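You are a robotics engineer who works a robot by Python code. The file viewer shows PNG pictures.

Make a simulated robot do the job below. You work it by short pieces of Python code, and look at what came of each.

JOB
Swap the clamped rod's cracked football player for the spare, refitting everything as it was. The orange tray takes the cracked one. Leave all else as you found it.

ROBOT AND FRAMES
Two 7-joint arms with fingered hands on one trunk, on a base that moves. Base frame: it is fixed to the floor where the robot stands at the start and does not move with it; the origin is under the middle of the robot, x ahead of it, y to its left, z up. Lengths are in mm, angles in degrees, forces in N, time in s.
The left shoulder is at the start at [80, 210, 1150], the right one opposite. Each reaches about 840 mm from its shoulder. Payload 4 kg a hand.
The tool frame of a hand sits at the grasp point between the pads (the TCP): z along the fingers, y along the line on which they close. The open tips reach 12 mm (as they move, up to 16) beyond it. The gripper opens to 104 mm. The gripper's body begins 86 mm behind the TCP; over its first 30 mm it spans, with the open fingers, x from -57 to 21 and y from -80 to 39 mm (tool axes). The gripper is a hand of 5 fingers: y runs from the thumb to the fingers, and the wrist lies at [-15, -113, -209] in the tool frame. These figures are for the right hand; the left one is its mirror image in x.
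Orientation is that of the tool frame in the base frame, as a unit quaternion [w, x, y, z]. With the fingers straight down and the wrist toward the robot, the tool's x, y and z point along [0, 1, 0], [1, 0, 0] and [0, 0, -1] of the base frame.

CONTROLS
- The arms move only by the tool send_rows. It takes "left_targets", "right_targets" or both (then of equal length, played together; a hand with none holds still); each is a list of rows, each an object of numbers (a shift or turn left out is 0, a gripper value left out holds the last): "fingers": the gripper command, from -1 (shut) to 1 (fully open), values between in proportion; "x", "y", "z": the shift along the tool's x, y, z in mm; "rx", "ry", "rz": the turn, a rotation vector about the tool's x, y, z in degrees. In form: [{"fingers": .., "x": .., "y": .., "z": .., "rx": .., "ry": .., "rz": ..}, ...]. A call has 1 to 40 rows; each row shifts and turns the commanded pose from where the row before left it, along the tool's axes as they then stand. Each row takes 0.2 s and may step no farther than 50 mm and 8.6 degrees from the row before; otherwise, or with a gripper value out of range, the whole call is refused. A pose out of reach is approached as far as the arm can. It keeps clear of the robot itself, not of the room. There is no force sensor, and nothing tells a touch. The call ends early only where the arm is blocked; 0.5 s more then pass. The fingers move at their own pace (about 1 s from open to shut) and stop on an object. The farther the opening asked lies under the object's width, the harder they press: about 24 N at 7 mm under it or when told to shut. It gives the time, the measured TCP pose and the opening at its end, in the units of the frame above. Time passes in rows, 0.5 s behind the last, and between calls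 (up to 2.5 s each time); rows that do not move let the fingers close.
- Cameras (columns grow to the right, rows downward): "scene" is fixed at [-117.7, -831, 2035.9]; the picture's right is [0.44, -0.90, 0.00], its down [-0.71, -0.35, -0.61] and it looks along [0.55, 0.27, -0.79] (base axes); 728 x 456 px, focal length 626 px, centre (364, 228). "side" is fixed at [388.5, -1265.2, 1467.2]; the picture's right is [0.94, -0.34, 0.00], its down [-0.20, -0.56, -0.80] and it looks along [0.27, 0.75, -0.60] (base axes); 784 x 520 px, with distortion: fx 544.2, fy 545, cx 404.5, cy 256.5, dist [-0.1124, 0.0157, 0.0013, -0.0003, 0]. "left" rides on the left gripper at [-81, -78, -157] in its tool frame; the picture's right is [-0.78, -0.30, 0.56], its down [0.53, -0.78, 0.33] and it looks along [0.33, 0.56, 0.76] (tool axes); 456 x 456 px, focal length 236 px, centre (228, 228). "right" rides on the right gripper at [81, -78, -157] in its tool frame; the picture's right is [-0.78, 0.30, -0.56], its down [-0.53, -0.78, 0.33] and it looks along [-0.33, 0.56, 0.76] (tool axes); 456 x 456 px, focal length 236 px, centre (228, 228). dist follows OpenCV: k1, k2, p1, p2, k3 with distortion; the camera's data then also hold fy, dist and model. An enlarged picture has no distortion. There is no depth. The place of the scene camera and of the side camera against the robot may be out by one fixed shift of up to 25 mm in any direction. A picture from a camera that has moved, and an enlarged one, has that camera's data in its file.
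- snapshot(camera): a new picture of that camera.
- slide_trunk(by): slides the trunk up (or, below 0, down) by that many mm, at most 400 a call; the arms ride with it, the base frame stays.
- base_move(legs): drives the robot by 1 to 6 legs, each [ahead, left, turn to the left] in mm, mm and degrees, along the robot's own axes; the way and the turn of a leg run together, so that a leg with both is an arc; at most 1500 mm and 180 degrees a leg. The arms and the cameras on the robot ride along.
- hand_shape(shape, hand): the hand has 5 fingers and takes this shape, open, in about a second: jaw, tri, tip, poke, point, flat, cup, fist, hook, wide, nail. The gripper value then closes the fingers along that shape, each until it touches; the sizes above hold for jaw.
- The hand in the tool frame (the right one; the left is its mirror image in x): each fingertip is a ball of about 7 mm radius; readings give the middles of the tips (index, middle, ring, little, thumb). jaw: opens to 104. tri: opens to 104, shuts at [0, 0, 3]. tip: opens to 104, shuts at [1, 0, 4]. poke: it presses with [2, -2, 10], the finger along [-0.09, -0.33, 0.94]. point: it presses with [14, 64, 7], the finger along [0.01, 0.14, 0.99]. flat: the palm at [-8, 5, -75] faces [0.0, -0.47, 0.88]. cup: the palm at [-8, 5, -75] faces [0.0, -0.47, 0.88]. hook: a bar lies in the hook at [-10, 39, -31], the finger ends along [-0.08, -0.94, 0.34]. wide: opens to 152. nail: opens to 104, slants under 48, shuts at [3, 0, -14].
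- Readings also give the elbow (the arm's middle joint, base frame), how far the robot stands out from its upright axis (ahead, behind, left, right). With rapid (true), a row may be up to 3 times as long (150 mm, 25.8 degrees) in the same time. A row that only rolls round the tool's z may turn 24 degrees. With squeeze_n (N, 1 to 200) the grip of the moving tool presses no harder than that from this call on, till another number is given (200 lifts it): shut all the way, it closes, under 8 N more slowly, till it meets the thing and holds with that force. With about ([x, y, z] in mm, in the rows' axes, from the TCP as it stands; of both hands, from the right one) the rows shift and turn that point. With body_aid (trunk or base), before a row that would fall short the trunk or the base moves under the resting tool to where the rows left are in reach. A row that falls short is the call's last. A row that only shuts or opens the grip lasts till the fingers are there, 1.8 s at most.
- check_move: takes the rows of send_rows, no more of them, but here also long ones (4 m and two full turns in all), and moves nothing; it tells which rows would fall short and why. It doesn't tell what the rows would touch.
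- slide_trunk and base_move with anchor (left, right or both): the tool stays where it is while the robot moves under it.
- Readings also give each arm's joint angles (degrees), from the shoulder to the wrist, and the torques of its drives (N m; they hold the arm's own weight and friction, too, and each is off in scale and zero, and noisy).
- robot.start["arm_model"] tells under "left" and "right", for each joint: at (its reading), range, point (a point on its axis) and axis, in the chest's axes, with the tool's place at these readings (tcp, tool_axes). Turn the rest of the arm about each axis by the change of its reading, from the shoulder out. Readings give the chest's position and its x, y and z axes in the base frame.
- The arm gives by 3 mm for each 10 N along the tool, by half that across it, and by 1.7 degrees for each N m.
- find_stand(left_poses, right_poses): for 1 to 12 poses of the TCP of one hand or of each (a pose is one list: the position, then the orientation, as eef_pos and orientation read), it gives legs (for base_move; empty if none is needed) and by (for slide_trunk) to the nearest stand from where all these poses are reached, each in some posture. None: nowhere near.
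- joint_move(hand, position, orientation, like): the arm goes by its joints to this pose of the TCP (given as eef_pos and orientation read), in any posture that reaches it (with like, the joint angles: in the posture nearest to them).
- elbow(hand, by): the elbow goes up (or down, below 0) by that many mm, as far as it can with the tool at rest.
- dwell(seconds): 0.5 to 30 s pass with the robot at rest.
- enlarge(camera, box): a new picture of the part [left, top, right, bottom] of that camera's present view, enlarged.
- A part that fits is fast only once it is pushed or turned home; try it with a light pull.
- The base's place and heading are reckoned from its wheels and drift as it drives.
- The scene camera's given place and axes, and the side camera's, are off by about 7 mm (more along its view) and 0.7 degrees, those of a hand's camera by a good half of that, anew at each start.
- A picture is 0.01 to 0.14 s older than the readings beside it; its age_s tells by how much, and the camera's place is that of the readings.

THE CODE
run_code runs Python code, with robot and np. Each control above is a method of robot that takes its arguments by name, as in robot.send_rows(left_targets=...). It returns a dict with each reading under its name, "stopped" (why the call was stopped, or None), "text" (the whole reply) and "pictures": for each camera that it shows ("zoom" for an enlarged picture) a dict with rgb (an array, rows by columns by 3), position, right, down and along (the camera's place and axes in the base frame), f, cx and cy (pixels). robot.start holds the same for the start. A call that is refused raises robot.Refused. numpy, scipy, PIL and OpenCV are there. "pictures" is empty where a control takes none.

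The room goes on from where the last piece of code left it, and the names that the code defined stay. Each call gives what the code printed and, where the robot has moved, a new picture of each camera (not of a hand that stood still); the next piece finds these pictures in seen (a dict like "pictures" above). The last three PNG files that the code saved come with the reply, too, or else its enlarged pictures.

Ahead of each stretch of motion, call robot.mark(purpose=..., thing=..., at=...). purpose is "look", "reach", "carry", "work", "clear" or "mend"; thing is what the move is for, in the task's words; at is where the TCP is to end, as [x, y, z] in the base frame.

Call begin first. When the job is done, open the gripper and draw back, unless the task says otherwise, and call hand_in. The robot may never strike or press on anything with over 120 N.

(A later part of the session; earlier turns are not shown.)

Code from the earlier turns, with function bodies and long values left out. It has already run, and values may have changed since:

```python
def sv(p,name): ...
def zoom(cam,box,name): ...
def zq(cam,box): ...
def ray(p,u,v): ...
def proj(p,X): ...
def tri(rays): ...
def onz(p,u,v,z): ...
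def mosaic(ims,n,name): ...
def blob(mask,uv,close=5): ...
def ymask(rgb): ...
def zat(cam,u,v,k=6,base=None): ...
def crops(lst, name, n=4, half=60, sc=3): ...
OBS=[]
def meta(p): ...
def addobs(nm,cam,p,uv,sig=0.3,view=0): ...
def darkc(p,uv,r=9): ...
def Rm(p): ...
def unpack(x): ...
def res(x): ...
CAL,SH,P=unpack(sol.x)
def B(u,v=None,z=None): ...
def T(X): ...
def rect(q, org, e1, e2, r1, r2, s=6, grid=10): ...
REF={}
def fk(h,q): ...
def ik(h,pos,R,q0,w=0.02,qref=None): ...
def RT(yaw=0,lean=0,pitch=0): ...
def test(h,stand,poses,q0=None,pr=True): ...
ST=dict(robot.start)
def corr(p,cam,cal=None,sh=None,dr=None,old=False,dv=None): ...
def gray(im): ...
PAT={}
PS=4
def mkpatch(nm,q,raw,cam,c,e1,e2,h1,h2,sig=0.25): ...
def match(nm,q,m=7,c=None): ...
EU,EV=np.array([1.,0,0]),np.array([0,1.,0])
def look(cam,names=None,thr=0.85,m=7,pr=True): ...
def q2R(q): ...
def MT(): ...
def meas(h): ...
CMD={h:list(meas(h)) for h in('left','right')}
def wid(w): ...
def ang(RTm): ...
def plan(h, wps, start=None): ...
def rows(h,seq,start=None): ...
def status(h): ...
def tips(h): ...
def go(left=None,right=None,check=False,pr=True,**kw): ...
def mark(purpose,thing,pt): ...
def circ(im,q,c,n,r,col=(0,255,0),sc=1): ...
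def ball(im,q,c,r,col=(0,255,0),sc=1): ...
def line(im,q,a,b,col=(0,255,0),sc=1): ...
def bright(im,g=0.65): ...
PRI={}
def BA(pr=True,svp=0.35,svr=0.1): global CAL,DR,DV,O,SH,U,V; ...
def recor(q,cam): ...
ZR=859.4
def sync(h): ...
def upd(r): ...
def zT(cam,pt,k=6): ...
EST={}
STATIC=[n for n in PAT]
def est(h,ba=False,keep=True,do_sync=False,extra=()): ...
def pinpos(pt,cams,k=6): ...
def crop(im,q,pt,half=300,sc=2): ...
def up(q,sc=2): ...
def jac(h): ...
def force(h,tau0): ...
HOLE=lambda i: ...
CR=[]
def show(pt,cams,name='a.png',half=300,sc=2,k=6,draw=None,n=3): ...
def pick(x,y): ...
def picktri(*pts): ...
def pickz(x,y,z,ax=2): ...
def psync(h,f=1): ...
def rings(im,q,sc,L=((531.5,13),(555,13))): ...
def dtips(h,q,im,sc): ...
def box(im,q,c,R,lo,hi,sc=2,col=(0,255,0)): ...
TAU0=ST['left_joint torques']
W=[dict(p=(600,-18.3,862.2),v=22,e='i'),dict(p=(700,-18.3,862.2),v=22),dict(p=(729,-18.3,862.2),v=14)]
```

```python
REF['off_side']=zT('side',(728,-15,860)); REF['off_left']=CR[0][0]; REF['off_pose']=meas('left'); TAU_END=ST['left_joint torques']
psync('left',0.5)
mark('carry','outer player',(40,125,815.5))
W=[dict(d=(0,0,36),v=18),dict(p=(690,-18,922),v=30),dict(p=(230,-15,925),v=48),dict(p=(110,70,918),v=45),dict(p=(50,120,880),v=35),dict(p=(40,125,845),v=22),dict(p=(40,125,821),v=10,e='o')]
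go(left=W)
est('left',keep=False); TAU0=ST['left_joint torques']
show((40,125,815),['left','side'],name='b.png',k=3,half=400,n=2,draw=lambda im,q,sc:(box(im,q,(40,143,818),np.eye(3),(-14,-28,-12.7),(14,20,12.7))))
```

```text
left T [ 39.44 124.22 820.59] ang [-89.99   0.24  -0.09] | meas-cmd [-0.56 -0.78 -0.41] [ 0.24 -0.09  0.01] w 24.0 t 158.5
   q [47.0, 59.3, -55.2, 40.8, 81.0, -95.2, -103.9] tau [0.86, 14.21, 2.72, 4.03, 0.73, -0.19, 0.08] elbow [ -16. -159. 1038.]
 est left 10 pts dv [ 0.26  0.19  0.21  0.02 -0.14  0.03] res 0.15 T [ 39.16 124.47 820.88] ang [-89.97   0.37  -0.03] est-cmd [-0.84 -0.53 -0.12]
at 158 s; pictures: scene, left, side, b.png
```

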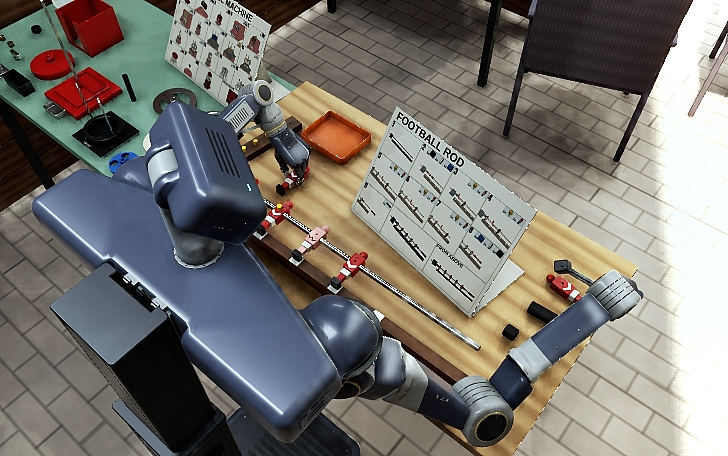

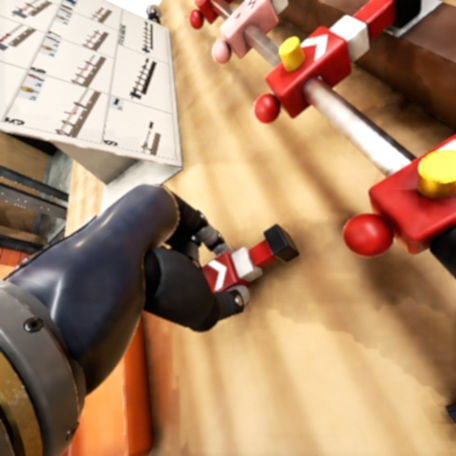

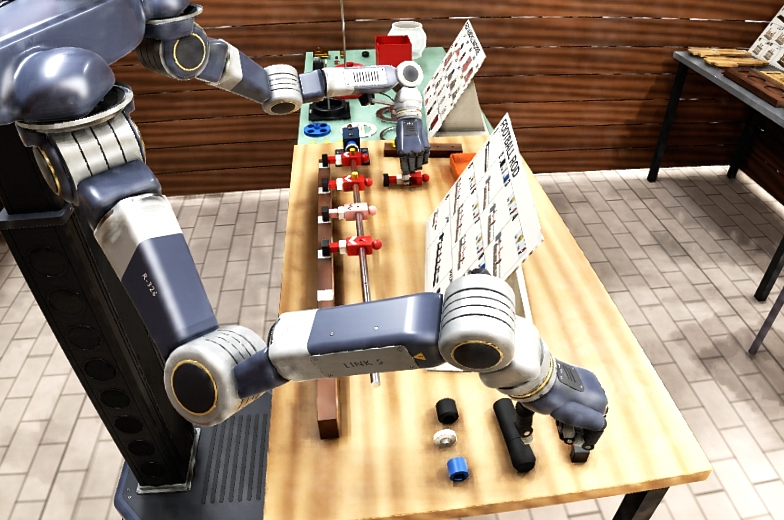

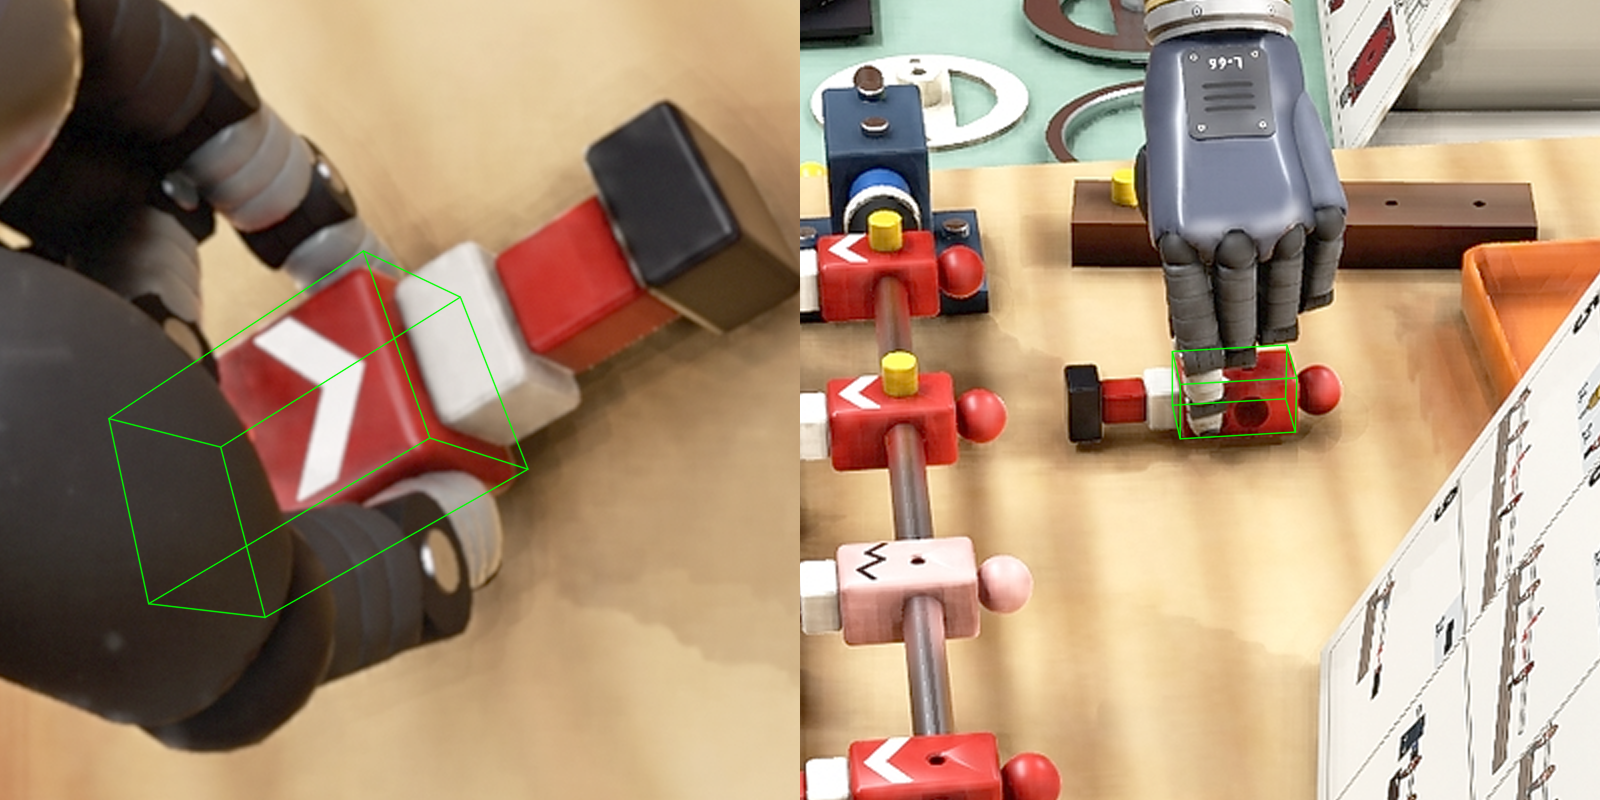

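```python
go(left=[dict(d=(0,0,-5.6),v=2.5)]); print(force('left',TAU0))
PARK5=T(meas('left')[0])
mark('clear','outer player',(40,125,860))
go(left=[dict(w=24,n=1),dict(w=42,n=3),dict(d=(0,0,35),v=18)],pr=False)
mark('reach','second player',(360,-18,862))
go(left=[dict(p=(90,80,915),v=40),dict(p=(200,0,925),v=48),dict(p=(340,-18,915),w=46,v=48),dict(p=(360,-18.3,890),v=20,e='o')])
est('left',ba=True)
q=zT('scene',(480,-72,846)); q2=zT('side',(480,-72,846)); q3=zT('left',(480,-72,846),5)
mosaic([rect(k,(480,-72,846.5),EU,EV,(-25,25),(-25,25),8,5) for k in(q,q2,q3)],3,'b.png')
```

```text
left T [ 39.72 125.21 814.79] ang [-89.99   0.24  -0.09] | meas-cmd [-0.28  0.21 -0.61] [ 0.24 -0.09  0.01] w 24.0 t 159.2
   q [46.7, 59.1, -55.2, 40.0, 80.9, -94.8, -104.5] tau [-0.17, 12.99, 2.92, 3.3, 0.56, -0.05, -0.07] elbow [ -14. -156. 1035.]
[ 0.88  1.19 -3.09]
left T [359.11 -19.67 890.39] ang [-89.99   0.11   0.01] | meas-cmd [-0.89 -1.37  0.39] [0.11 0.01 0.01] w 44.6 t 164.5
   q [40.9, 41.9, -72.8, 105.0, 68.0, -84.1, -39.6] tau [0.81, 6.59, 3.49, 4.06, 0.48, 0.53, -0.06] elbow [  43. -186.  972.]
chi2 77.9 dof 343 max 2.6 spacing 120.01 O [ 687.2  -102.85    1.06] ang -12.97 DR [-0.98 -1.4  -0.17] sd pin5 [0.41 0.47 0.71]
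  left [-0.2   0.31 -4.19  0.4   0.08 -0.06] [0.53 0.54 0.6  0.07 0.06 0.06]
  right [-2.26 -1.92  2.49 -0.09 -0.03 -0.14] [0.56 0.49 0.62 0.08 0.07 0.06]
  last views {('left', 43): array([-0.33, -0.4 , -0.13, -0.02,  0.03, -0.04]), ('left', 49): array([ 0.15, -0.12, -0.19,  0.01,  0.03,  0.04])}
 est left 4 pts dv [ 0.15 -0.12 -0.19  0.01  0.03  0.04] res 0.13 T [359.37 -19.42 890.24] ang [-89.97   0.09   0.02] est-cmd [-0.83 -1.22  0.19]
at 164 s; pictures: scene, left, side, b.png
```

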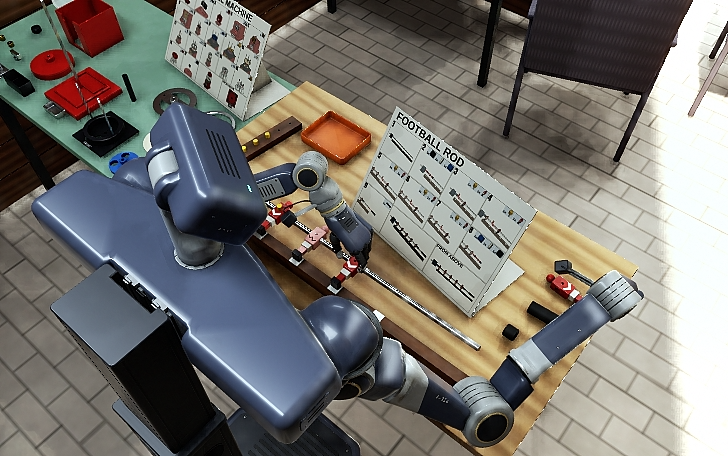

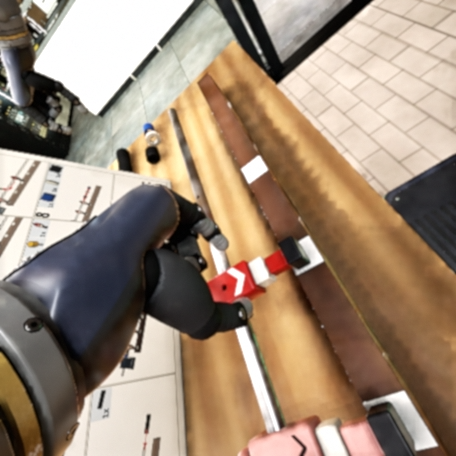

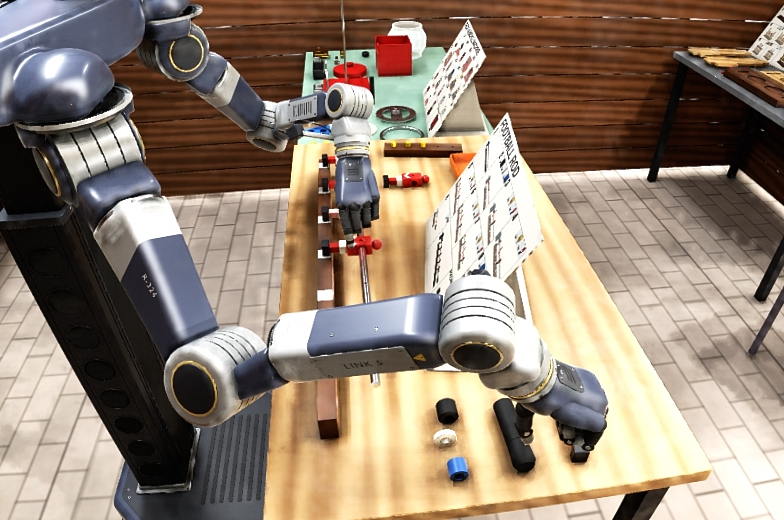

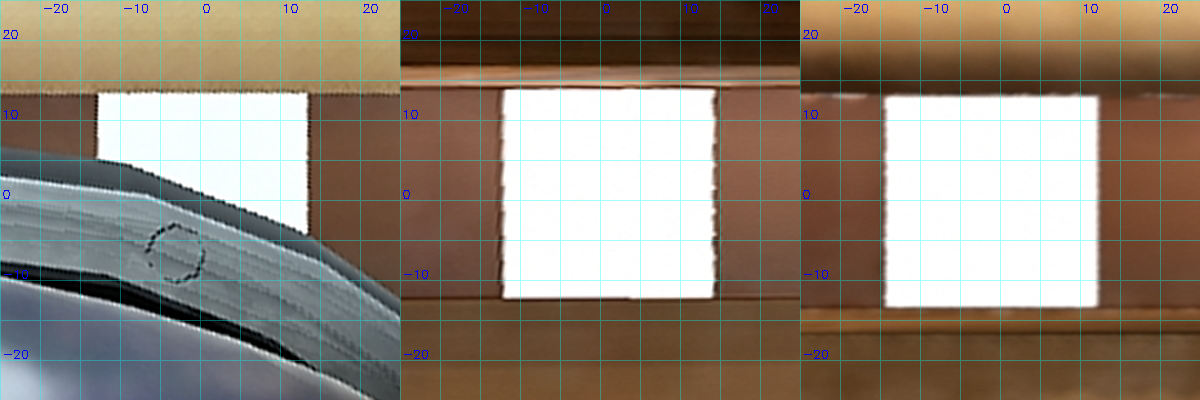

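```python
def addmark(i):
    nm='mark%d'%i; t=np.full((32*PS,32*PS,3),90,np.uint8); t[3*PS:-3*PS,3*PS:-3*PS]=255
    PAT[nm]=dict(e1=EU,e2=EV,h1=16,h2=16,t=t); P[nm]=B(120*(i-1)+0.1,-71.4,845.7); PRI[nm]=(P[nm].copy(),1.0); STATIC.append(nm)
    look('side',[nm],thr=0.85)
addmark(5)
OBS[:]=[o for o in OBS if not(o[1]=='left' and o[2]==49)]
est('left',ba=True); print(T(P['mark5']))
psync('left',0.7)
go(left=[dict(p=(360,-18.3,866),w=40,v=8),dict(p=(360,-18.3,862.2),w=32,n=2),dict(w=0,n=1),dict(n=4)],squeeze_n=16)
est('left',keep=False); print(ST['left_fingertips'])
mark('work','second player',(729,-18,862.3))
go(left=[dict(d=(20,0,0.2),v=6)],pr=False)
est('left',keep=False)
show((380,-25,862),['left','side'],name='b.png',k=3,half=400,n=2,draw=lambda im,q,sc:(box(im,q,(380,0,ZR),np.eye(3),(-14,-28,-12.7),(14,20,12.7))))
```

```text
side 0 {'mark5': (0.99, [-0.1, 0.1])}
chi2 79.2 dof 347 max 2.5 spacing 120.01 O [ 687.09 -102.64    1.06] ang -12.96 DR [-1.02 -1.39 -0.17] sd pin5 [0.39 0.43 0.63]
  left [-0.39  0.49 -4.13  0.4   0.09 -0.06] [0.47 0.5  0.54 0.07 0.06 0.05]
  right [-2.35 -1.98  2.38 -0.09 -0.03 -0.15] [0.53 0.47 0.56 0.08 0.07 0.06]
  last views {('left', 43): array([-0.39, -0.33, -0.2 , -0.02,  0.04, -0.03]), ('left', 50): array([ 0.35, -0.29, -0.26,  0.01,  0.02,  0.01])}
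 est left 5 pts dv [ 0.35 -0.29 -0.26  0.01  0.02  0.01] res 0.09 T [359.68 -19.09 890.18] ang [-90.01   0.09   0.02] est-cmd [-0.69 -0.97  0.13]
[479.99 -71.5  845.63]
left T [360.32 -18.67 861.84] ang [-89.9    0.24  -0.09] | meas-cmd [ 0.32 -0.37 -0.36] [ 0.24 -0.09  0.12] w 26.8 t 168.0
   q [43.0, 38.4, -75.6, 102.6, 65.3, -81.8, -43.7] tau [0.57, 6.22, 2.82, 4.27, 0.58, 0.12, -0.02] elbow [  41. -198.  964.]
 est left 4 pts dv [-0.39  0.54  0.45 -0.05 -0.15  0.02] res 0.12 T [359.88 -19.13 862.34] ang [-89.88   0.39  -0.11] est-cmd [-0.12 -0.83  0.14]
[[-1.2, 19.7, 4.0], [7.5, -2.7, -58.7], [25.7, -4.3, -64.9], [37.0, -6.1, -70.4], [0.4, -19.5, 2.0]]
 est left 3 pts dv [ 0.24 -0.18  0.06  0.01  0.01  0.02] res 0.02 T [380.9  -17.71 861.4 ] ang [-89.88   0.1    0.02] est-cmd [ 0.9   0.59 -1.  ]
at 169 s; pictures: scene, left, side, b.png
```

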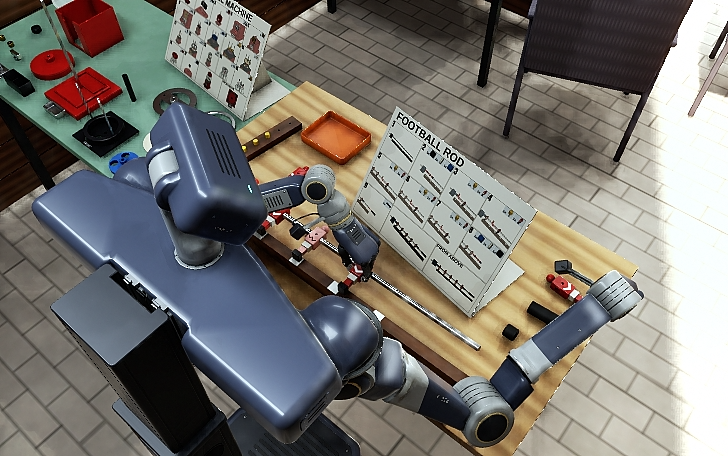

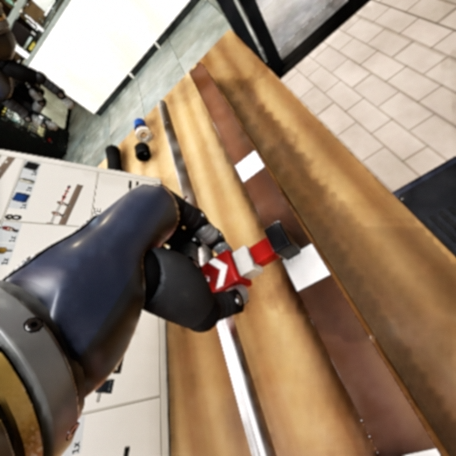

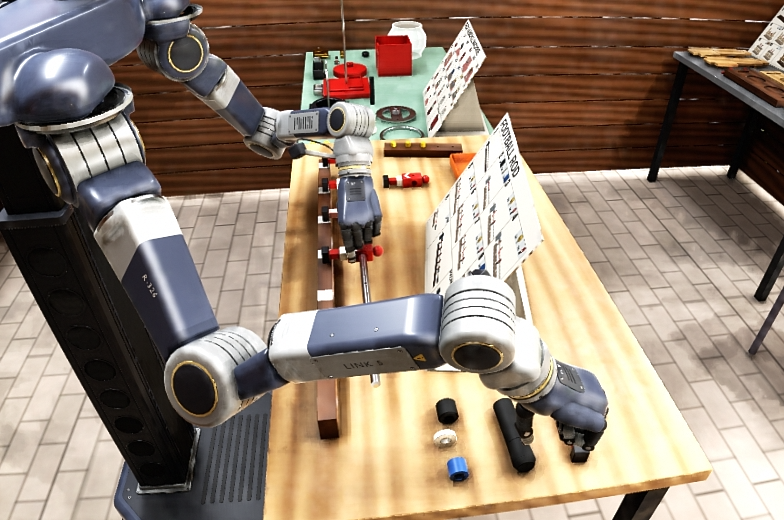

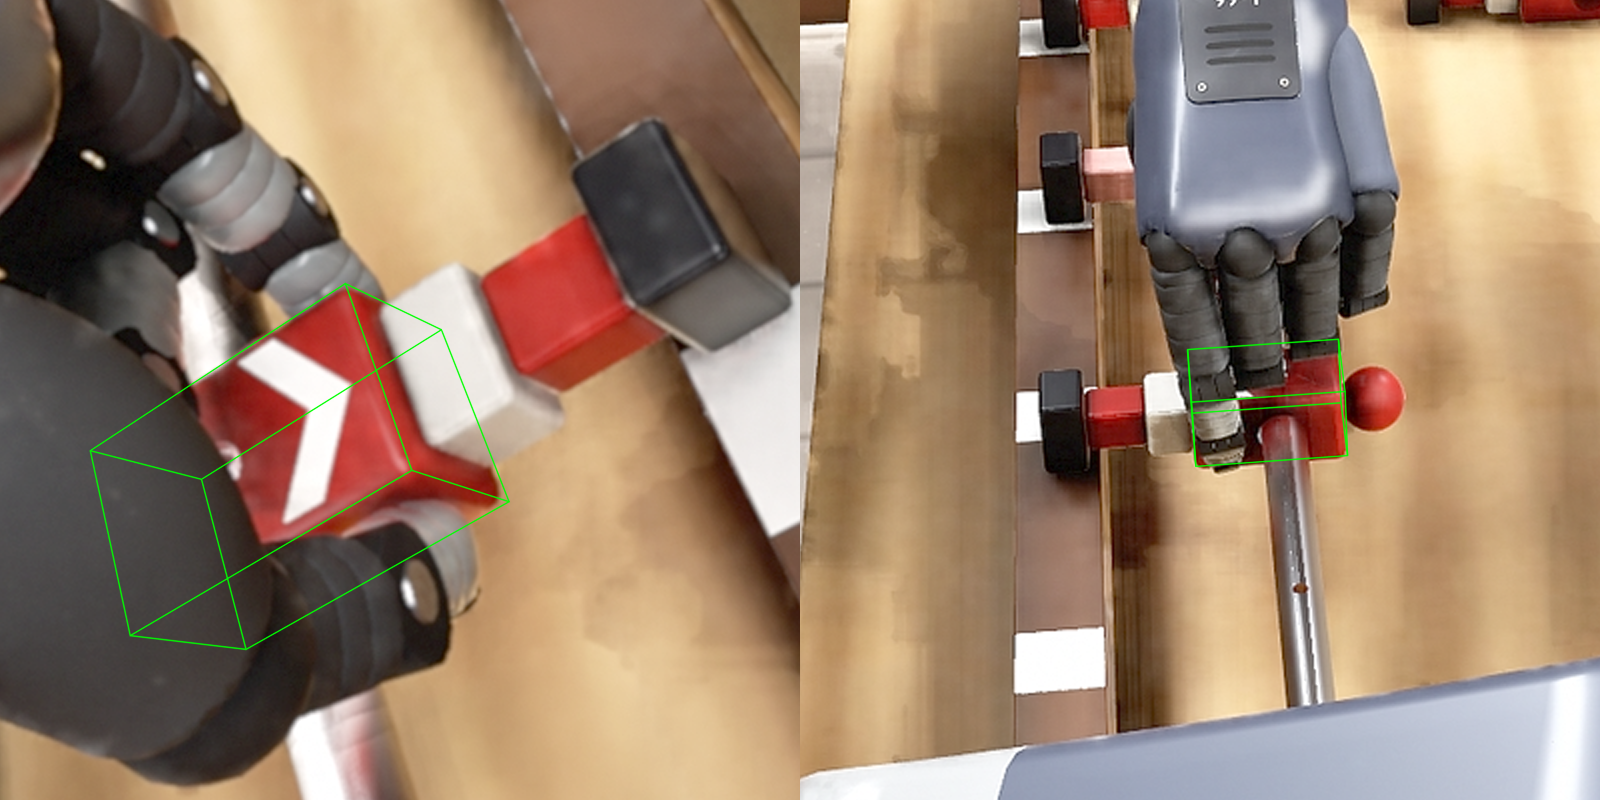

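```python
psync('left',0.4)
go(left=[dict(p=(700,-18.4,862.2),v=25,e='i'),dict(p=(730,-18.4,862.2),v=15)])
show((725,-25,862),['left','side'],name='b.png',k=3,half=400,n=2,draw=lambda im,q,sc:(box(im,q,(729,0,ZR),np.eye(3),(-14,-28,-12.7),(14,20,12.7))))
```

```text
left T [730.25 -18.73 861.94] ang [-90.01   0.23   0.03] | meas-cmd [ 0.25 -0.33 -0.26] [0.23 0.03 0.01] w 27.1 t 173.5
   q [-36.2, 65.4, -59.3, 40.4, 65.6, -54.4, -24.5] tau [0.53, 15.7, 3.53, 3.99, 0.28, 0.77, 0.04] elbow [ 326.  -94. 1065.]
at 174 s; pictures: scene, left, side, b.png
```

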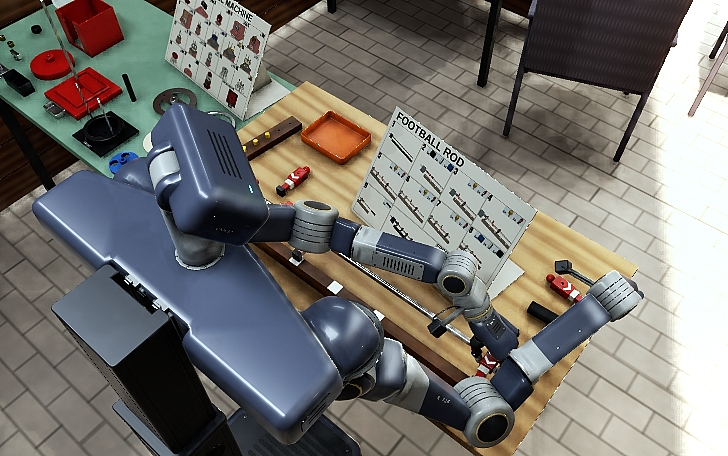

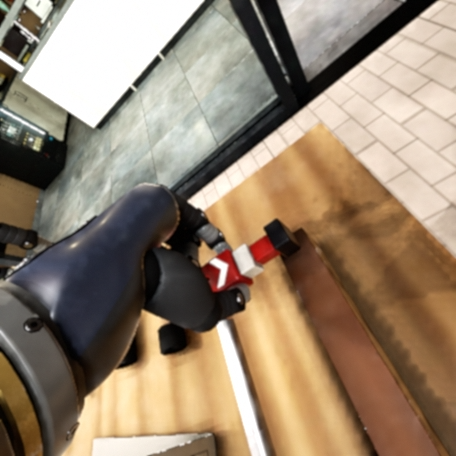

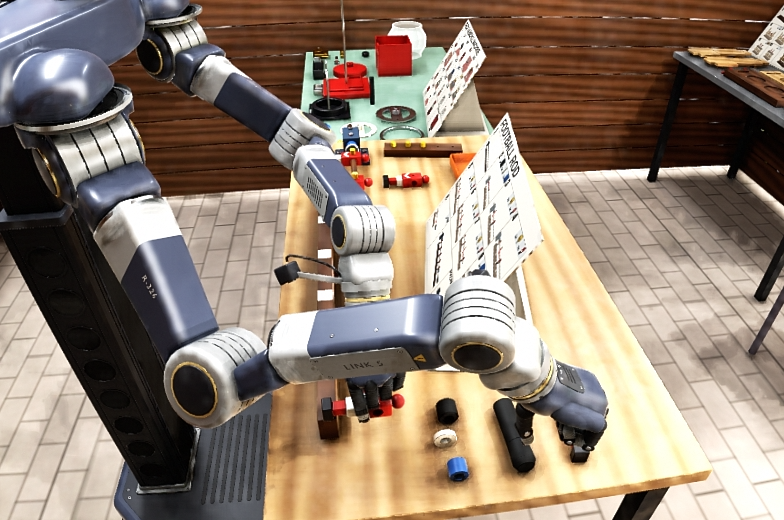

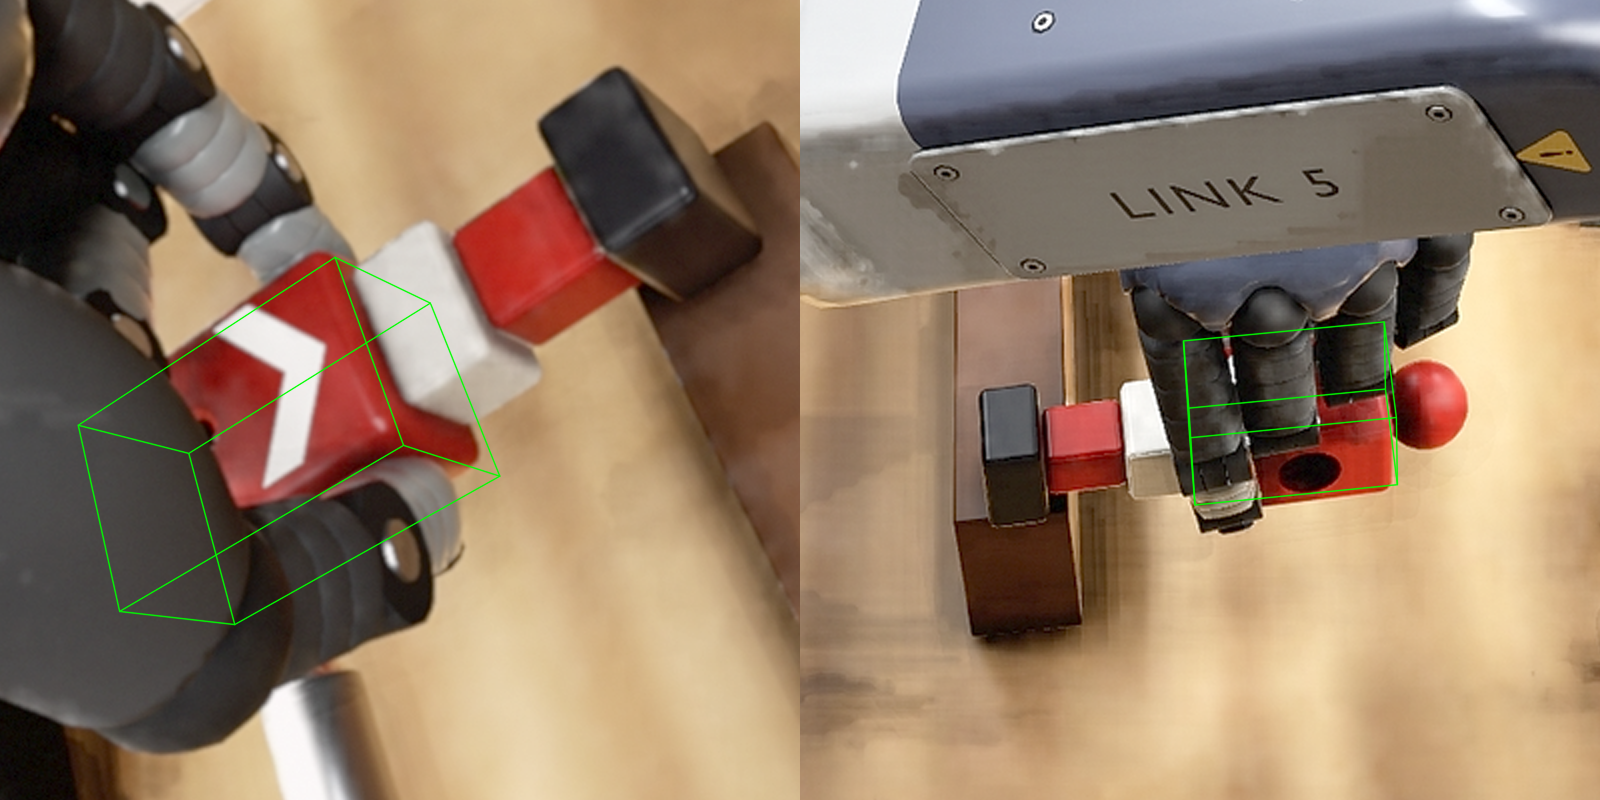

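```python
mark('carry','second player',(122,125,815.3))
W=[dict(d=(0,0,36),v=18),dict(p=(690,-18,922),v=30),dict(p=(240,-15,925),v=48),dict(p=(150,45,920),v=40),dict(p=(124,110,890),v=35),dict(p=(122,125,848),v=22),dict(p=(122,125,821),v=10),dict(p=(122,125,815.3),v=2.5)]
go(left=W)
PARK4=T(meas('left')[0])
mark('clear','second player',(122,125,860))
go(left=[dict(w=26,n=1),dict(w=42,n=3),dict(d=(0,0,35),v=18)],pr=False)
mark('reach','cracked player',(240,-18,862))
go(left=[dict(p=(140,70,915),v=35),dict(p=(220,-15,915),w=46,v=42),dict(p=(240,-18.3,890),v=18,e='o')])
addmark(4)
est('left',ba=True); print(T(P['mark4']))
show((80,140,815),['scene','side'],name='b.png',k=5,half=400,n=2)
```

```text
left T [120.81 124.98 815.04] ang [-90.01   0.24  -0.09] | meas-cmd [-1.19 -0.02 -0.26] [ 0.24 -0.09  0.01] w 25.8 t 179.5
   q [45.6, 54.7, -60.5, 53.4, 82.4, -89.4, -91.8] tau [1.03, 11.71, 3.25, 3.77, 0.56, -0.1, -0.01] elbow [   0. -166. 1020.]
left T [239.03 -18.67 889.74] ang [-90.01   0.23   0.03] | meas-cmd [-0.97 -0.37 -0.26] [0.23 0.03 0.01] w 46.1 t 184.8
   q [61.9, 39.2, -70.3, 105.1, 74.5, -96.2, -58.1] tau [0.43, 6.36, 2.93, 3.39, 0.66, 0.4, 0.01] elbow [   9. -248.  964.]
side 0 {'mark4': (0.99, [-0.1, 0.1])}
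chi2 84.8 dof 369 max 2.6 spacing 120.00 O [ 687.07 -102.84    1.01] ang -12.97 DR [-0.93 -1.43 -0.17] sd pin5 [0.37 0.4  0.57]
  left [-0.15  0.4  -4.17  0.38  0.09 -0.05] [0.43 0.44 0.49 0.06 0.06 0.05]
  right [-2.3  -1.87  2.5  -0.1  -0.04 -0.14] [0.5  0.46 0.52 0.07 0.07 0.06]
  last views {('left', 50): array([ 0.46, -0.72, -0.21,  0.01,  0.05,  0.01]), ('left', 53): array([-0.1 ,  0.83, -0.12,  0.02, -0.05,  0.02])}
 est left 10 pts dv [-0.1   0.83 -0.12  0.02 -0.05  0.02] res 0.19 T [238.03 -18.94 889.7 ] ang [-89.98   0.28   0.06] est-cmd [-1.77 -0.65 -0.35]
[360.09 -71.36 845.84]
at 185 s; pictures: scene, left, side, b.png
```

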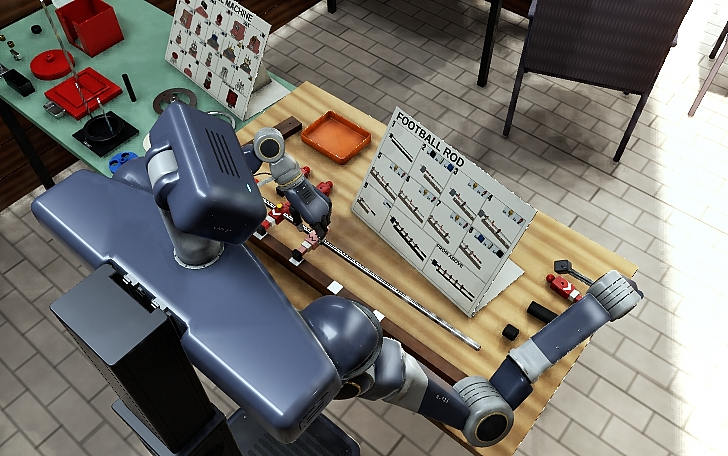

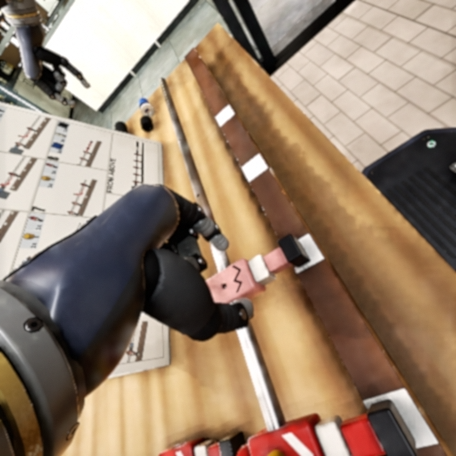

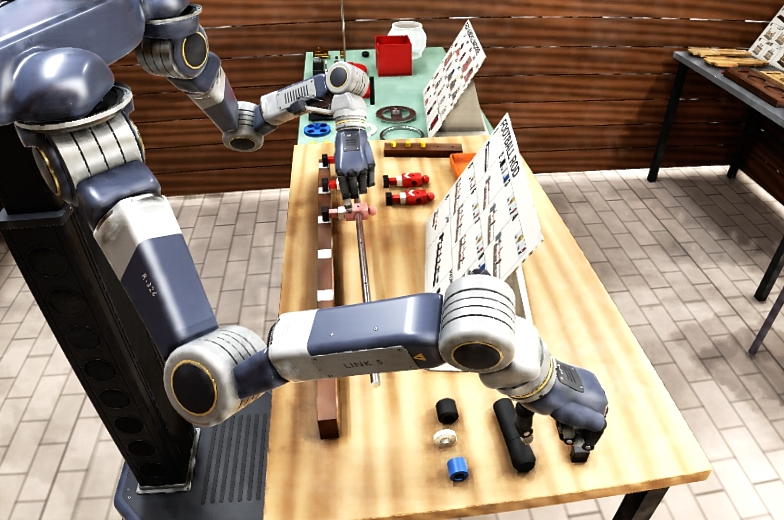

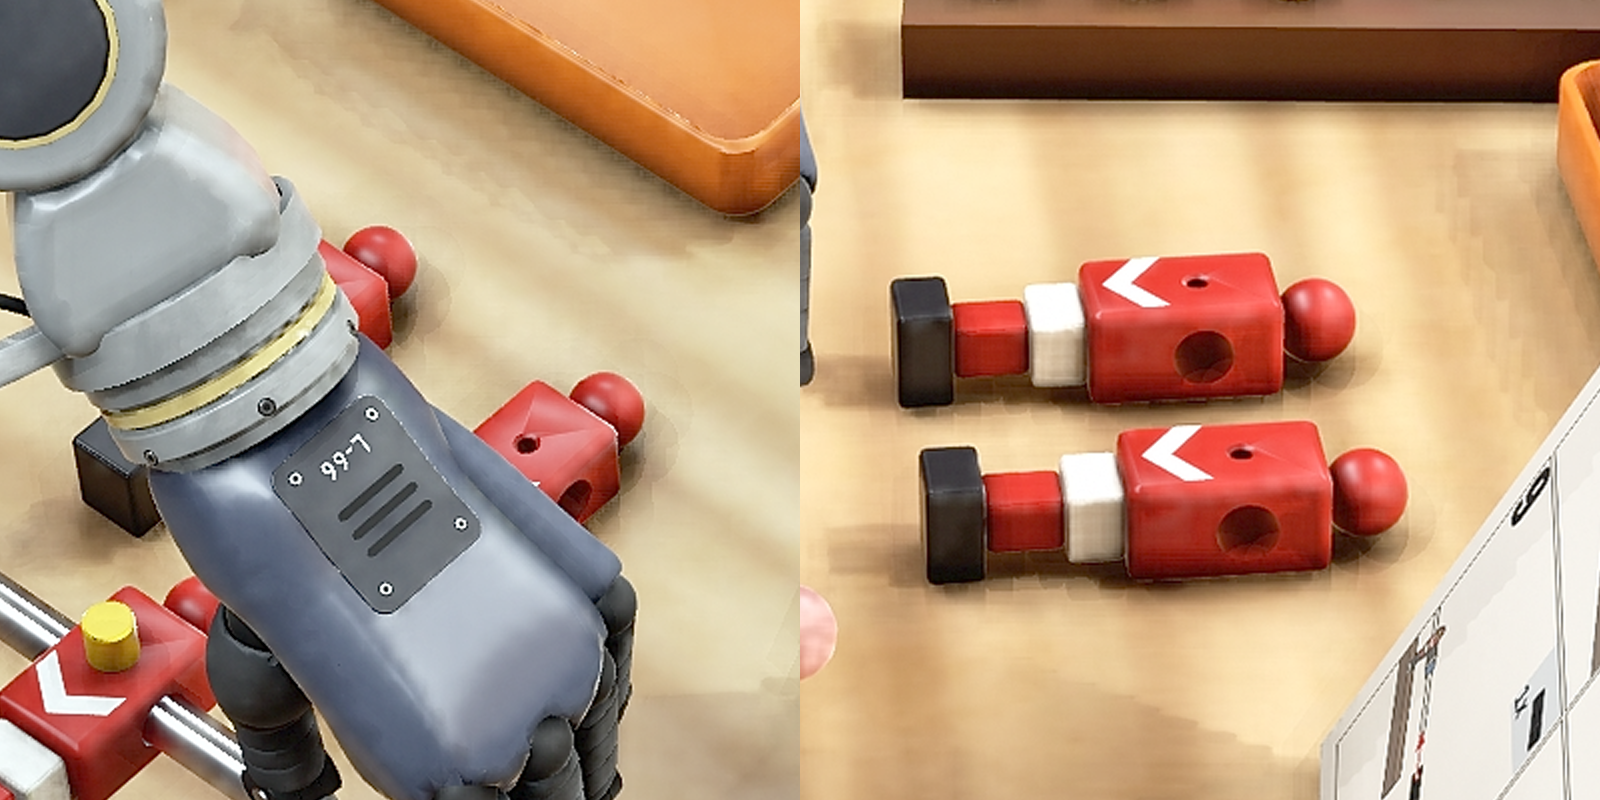

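```python
psync('left',0.7)
go(left=[dict(p=(240,-18.3,866),w=40,v=8),dict(p=(240,-18.3,862.2),w=32,n=2),dict(w=0,n=1),dict(n=4)],squeeze_n=16)
est('left',keep=False); print(ST['left_fingertips'])
mark('work','cracked player',(729,-18,862.3))
psync('left',0.4)
go(left=[dict(p=(255,-18.3,862.2),v=8),dict(p=(700,-18.4,862.2),v=28,e='i'),dict(p=(730,-18.4,862.2),v=15)])
show((725,-25,862),['left','side'],name='b.png',k=3,half=400,n=2,draw=lambda im,q,sc:(box(im,q,(729,0,ZR),np.eye(3),(-14,-28,-12.7),(14,20,12.7))))
```

```text
left T [242.49 -18.94 860.49] ang [-90.     0.23   0.03] | meas-cmd [ 2.49 -0.64 -1.71] [0.23 0.03 0.01] w 26.8 t 187.4
   q [63.8, 35.8, -73.2, 103.0, 71.1, -94.3, -62.0] tau [0.3, 6.5, 3.04, 3.81, 0.65, 0.34, 0.0] elbow [  18. -260.  954.]
 est left 11 pts dv [ 0.41 -0.47 -0.77  0.06 -0.01 -0.02] res 0.12 T [242.84 -18.44 859.73] ang [-90.02   0.22   0.09] est-cmd [ 2.84 -0.14 -2.47]
[[0.8, 19.1, 2.9], [7.9, -2.8, -56.7], [24.7, -6.4, -64.2], [36.0, -6.7, -69.3], [0.4, -20.2, 3.1]]
left T [731.6  -16.43 862.99] ang [-90.     0.23   0.03] | meas-cmd [1.6  1.97 0.79] [0.23 0.03 0.01] w 26.3 t 192.9
   q [-36.8, 64.9, -56.4, 40.1, 63.6, -55.4, -25.3] tau [0.57, 16.47, 3.58, 4.5, 0.28, 0.65, -0.01] elbow [ 329.  -96. 1063.]
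at 193 s; pictures: scene, left, side, b.png
```

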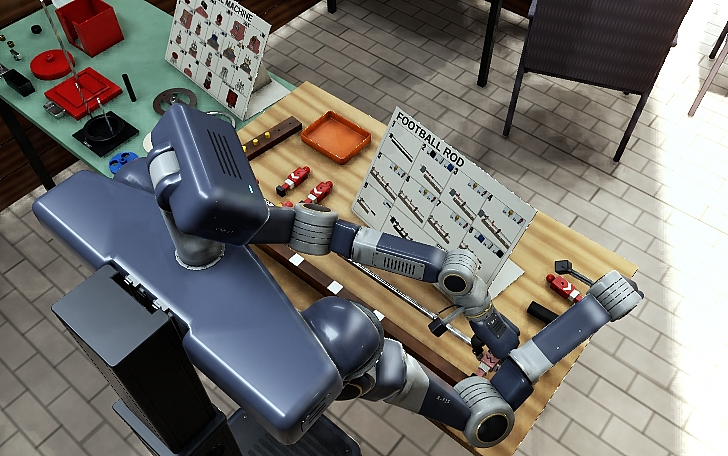

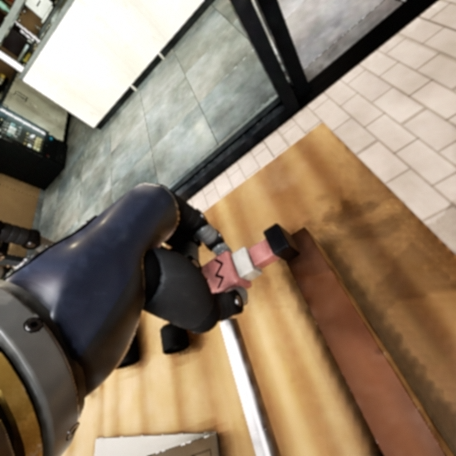

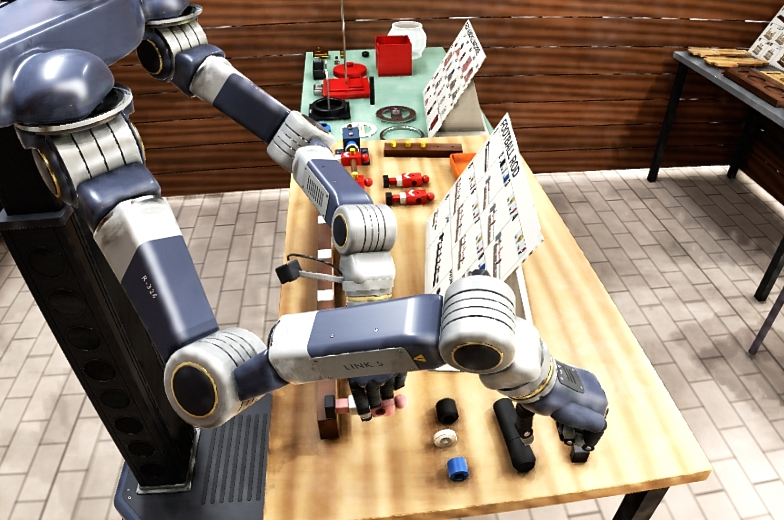

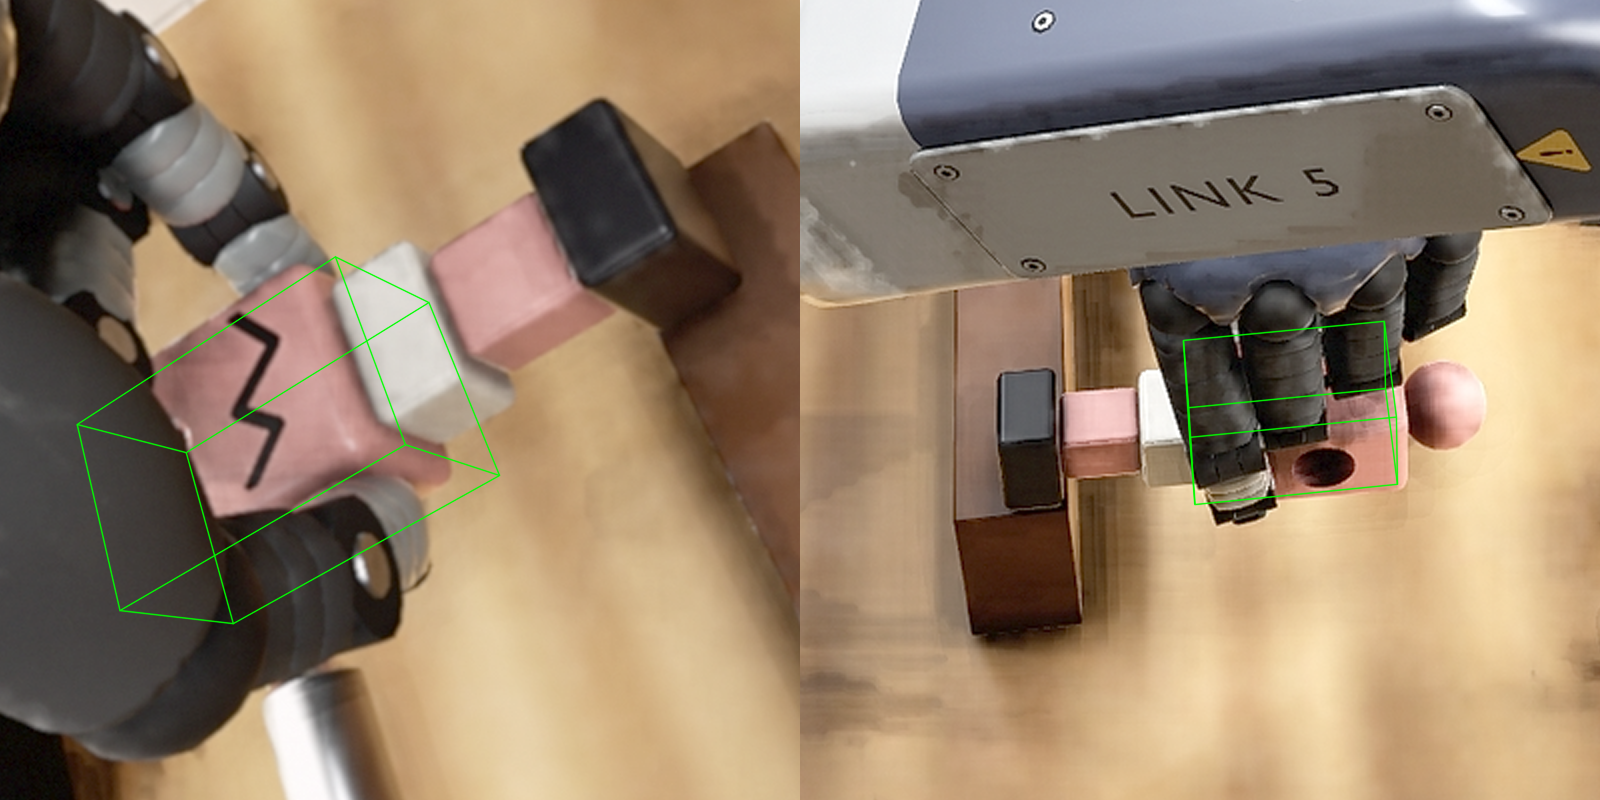

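```python
mark('carry','cracked player',(20,312,818))
W=[dict(d=(0,0,36),v=18),dict(p=(690,-18,922),v=30),dict(p=(240,-15,925),v=48),dict(p=(100,110,920),R=RT(-45),v=40),dict(p=(25,290,885),R=RT(-3),v=36),dict(p=(20,312,855),R=RT(0),v=20),dict(p=(20,312,825),v=11,e='o')]
go(left=W); TAU0=ST['left_joint torques']
show((20,312,815),['left','scene'],name='b.png',k=2.2,half=440,n=2,draw=lambda im,q,sc:(box(im,q,(20,318,813),np.eye(3),(-76,-62,-13),(76,62,13))))
```

```text
left T [ 19.99 311.87 825.99] ang [-0.11  0.   -0.  ] | meas-cmd [-0.01 -0.13  0.99] [ 0.    0.   -0.11] w 26.3 t 200.4
   q [30.4, 62.1, -45.0, 30.8, 46.2, -48.7, -12.1] tau [0.32, 16.31, 2.24, 5.09, 0.12, 0.82, 0.01] elbow [  36. -104. 1045.]
at 200 s; pictures: scene, left, side, b.png
```

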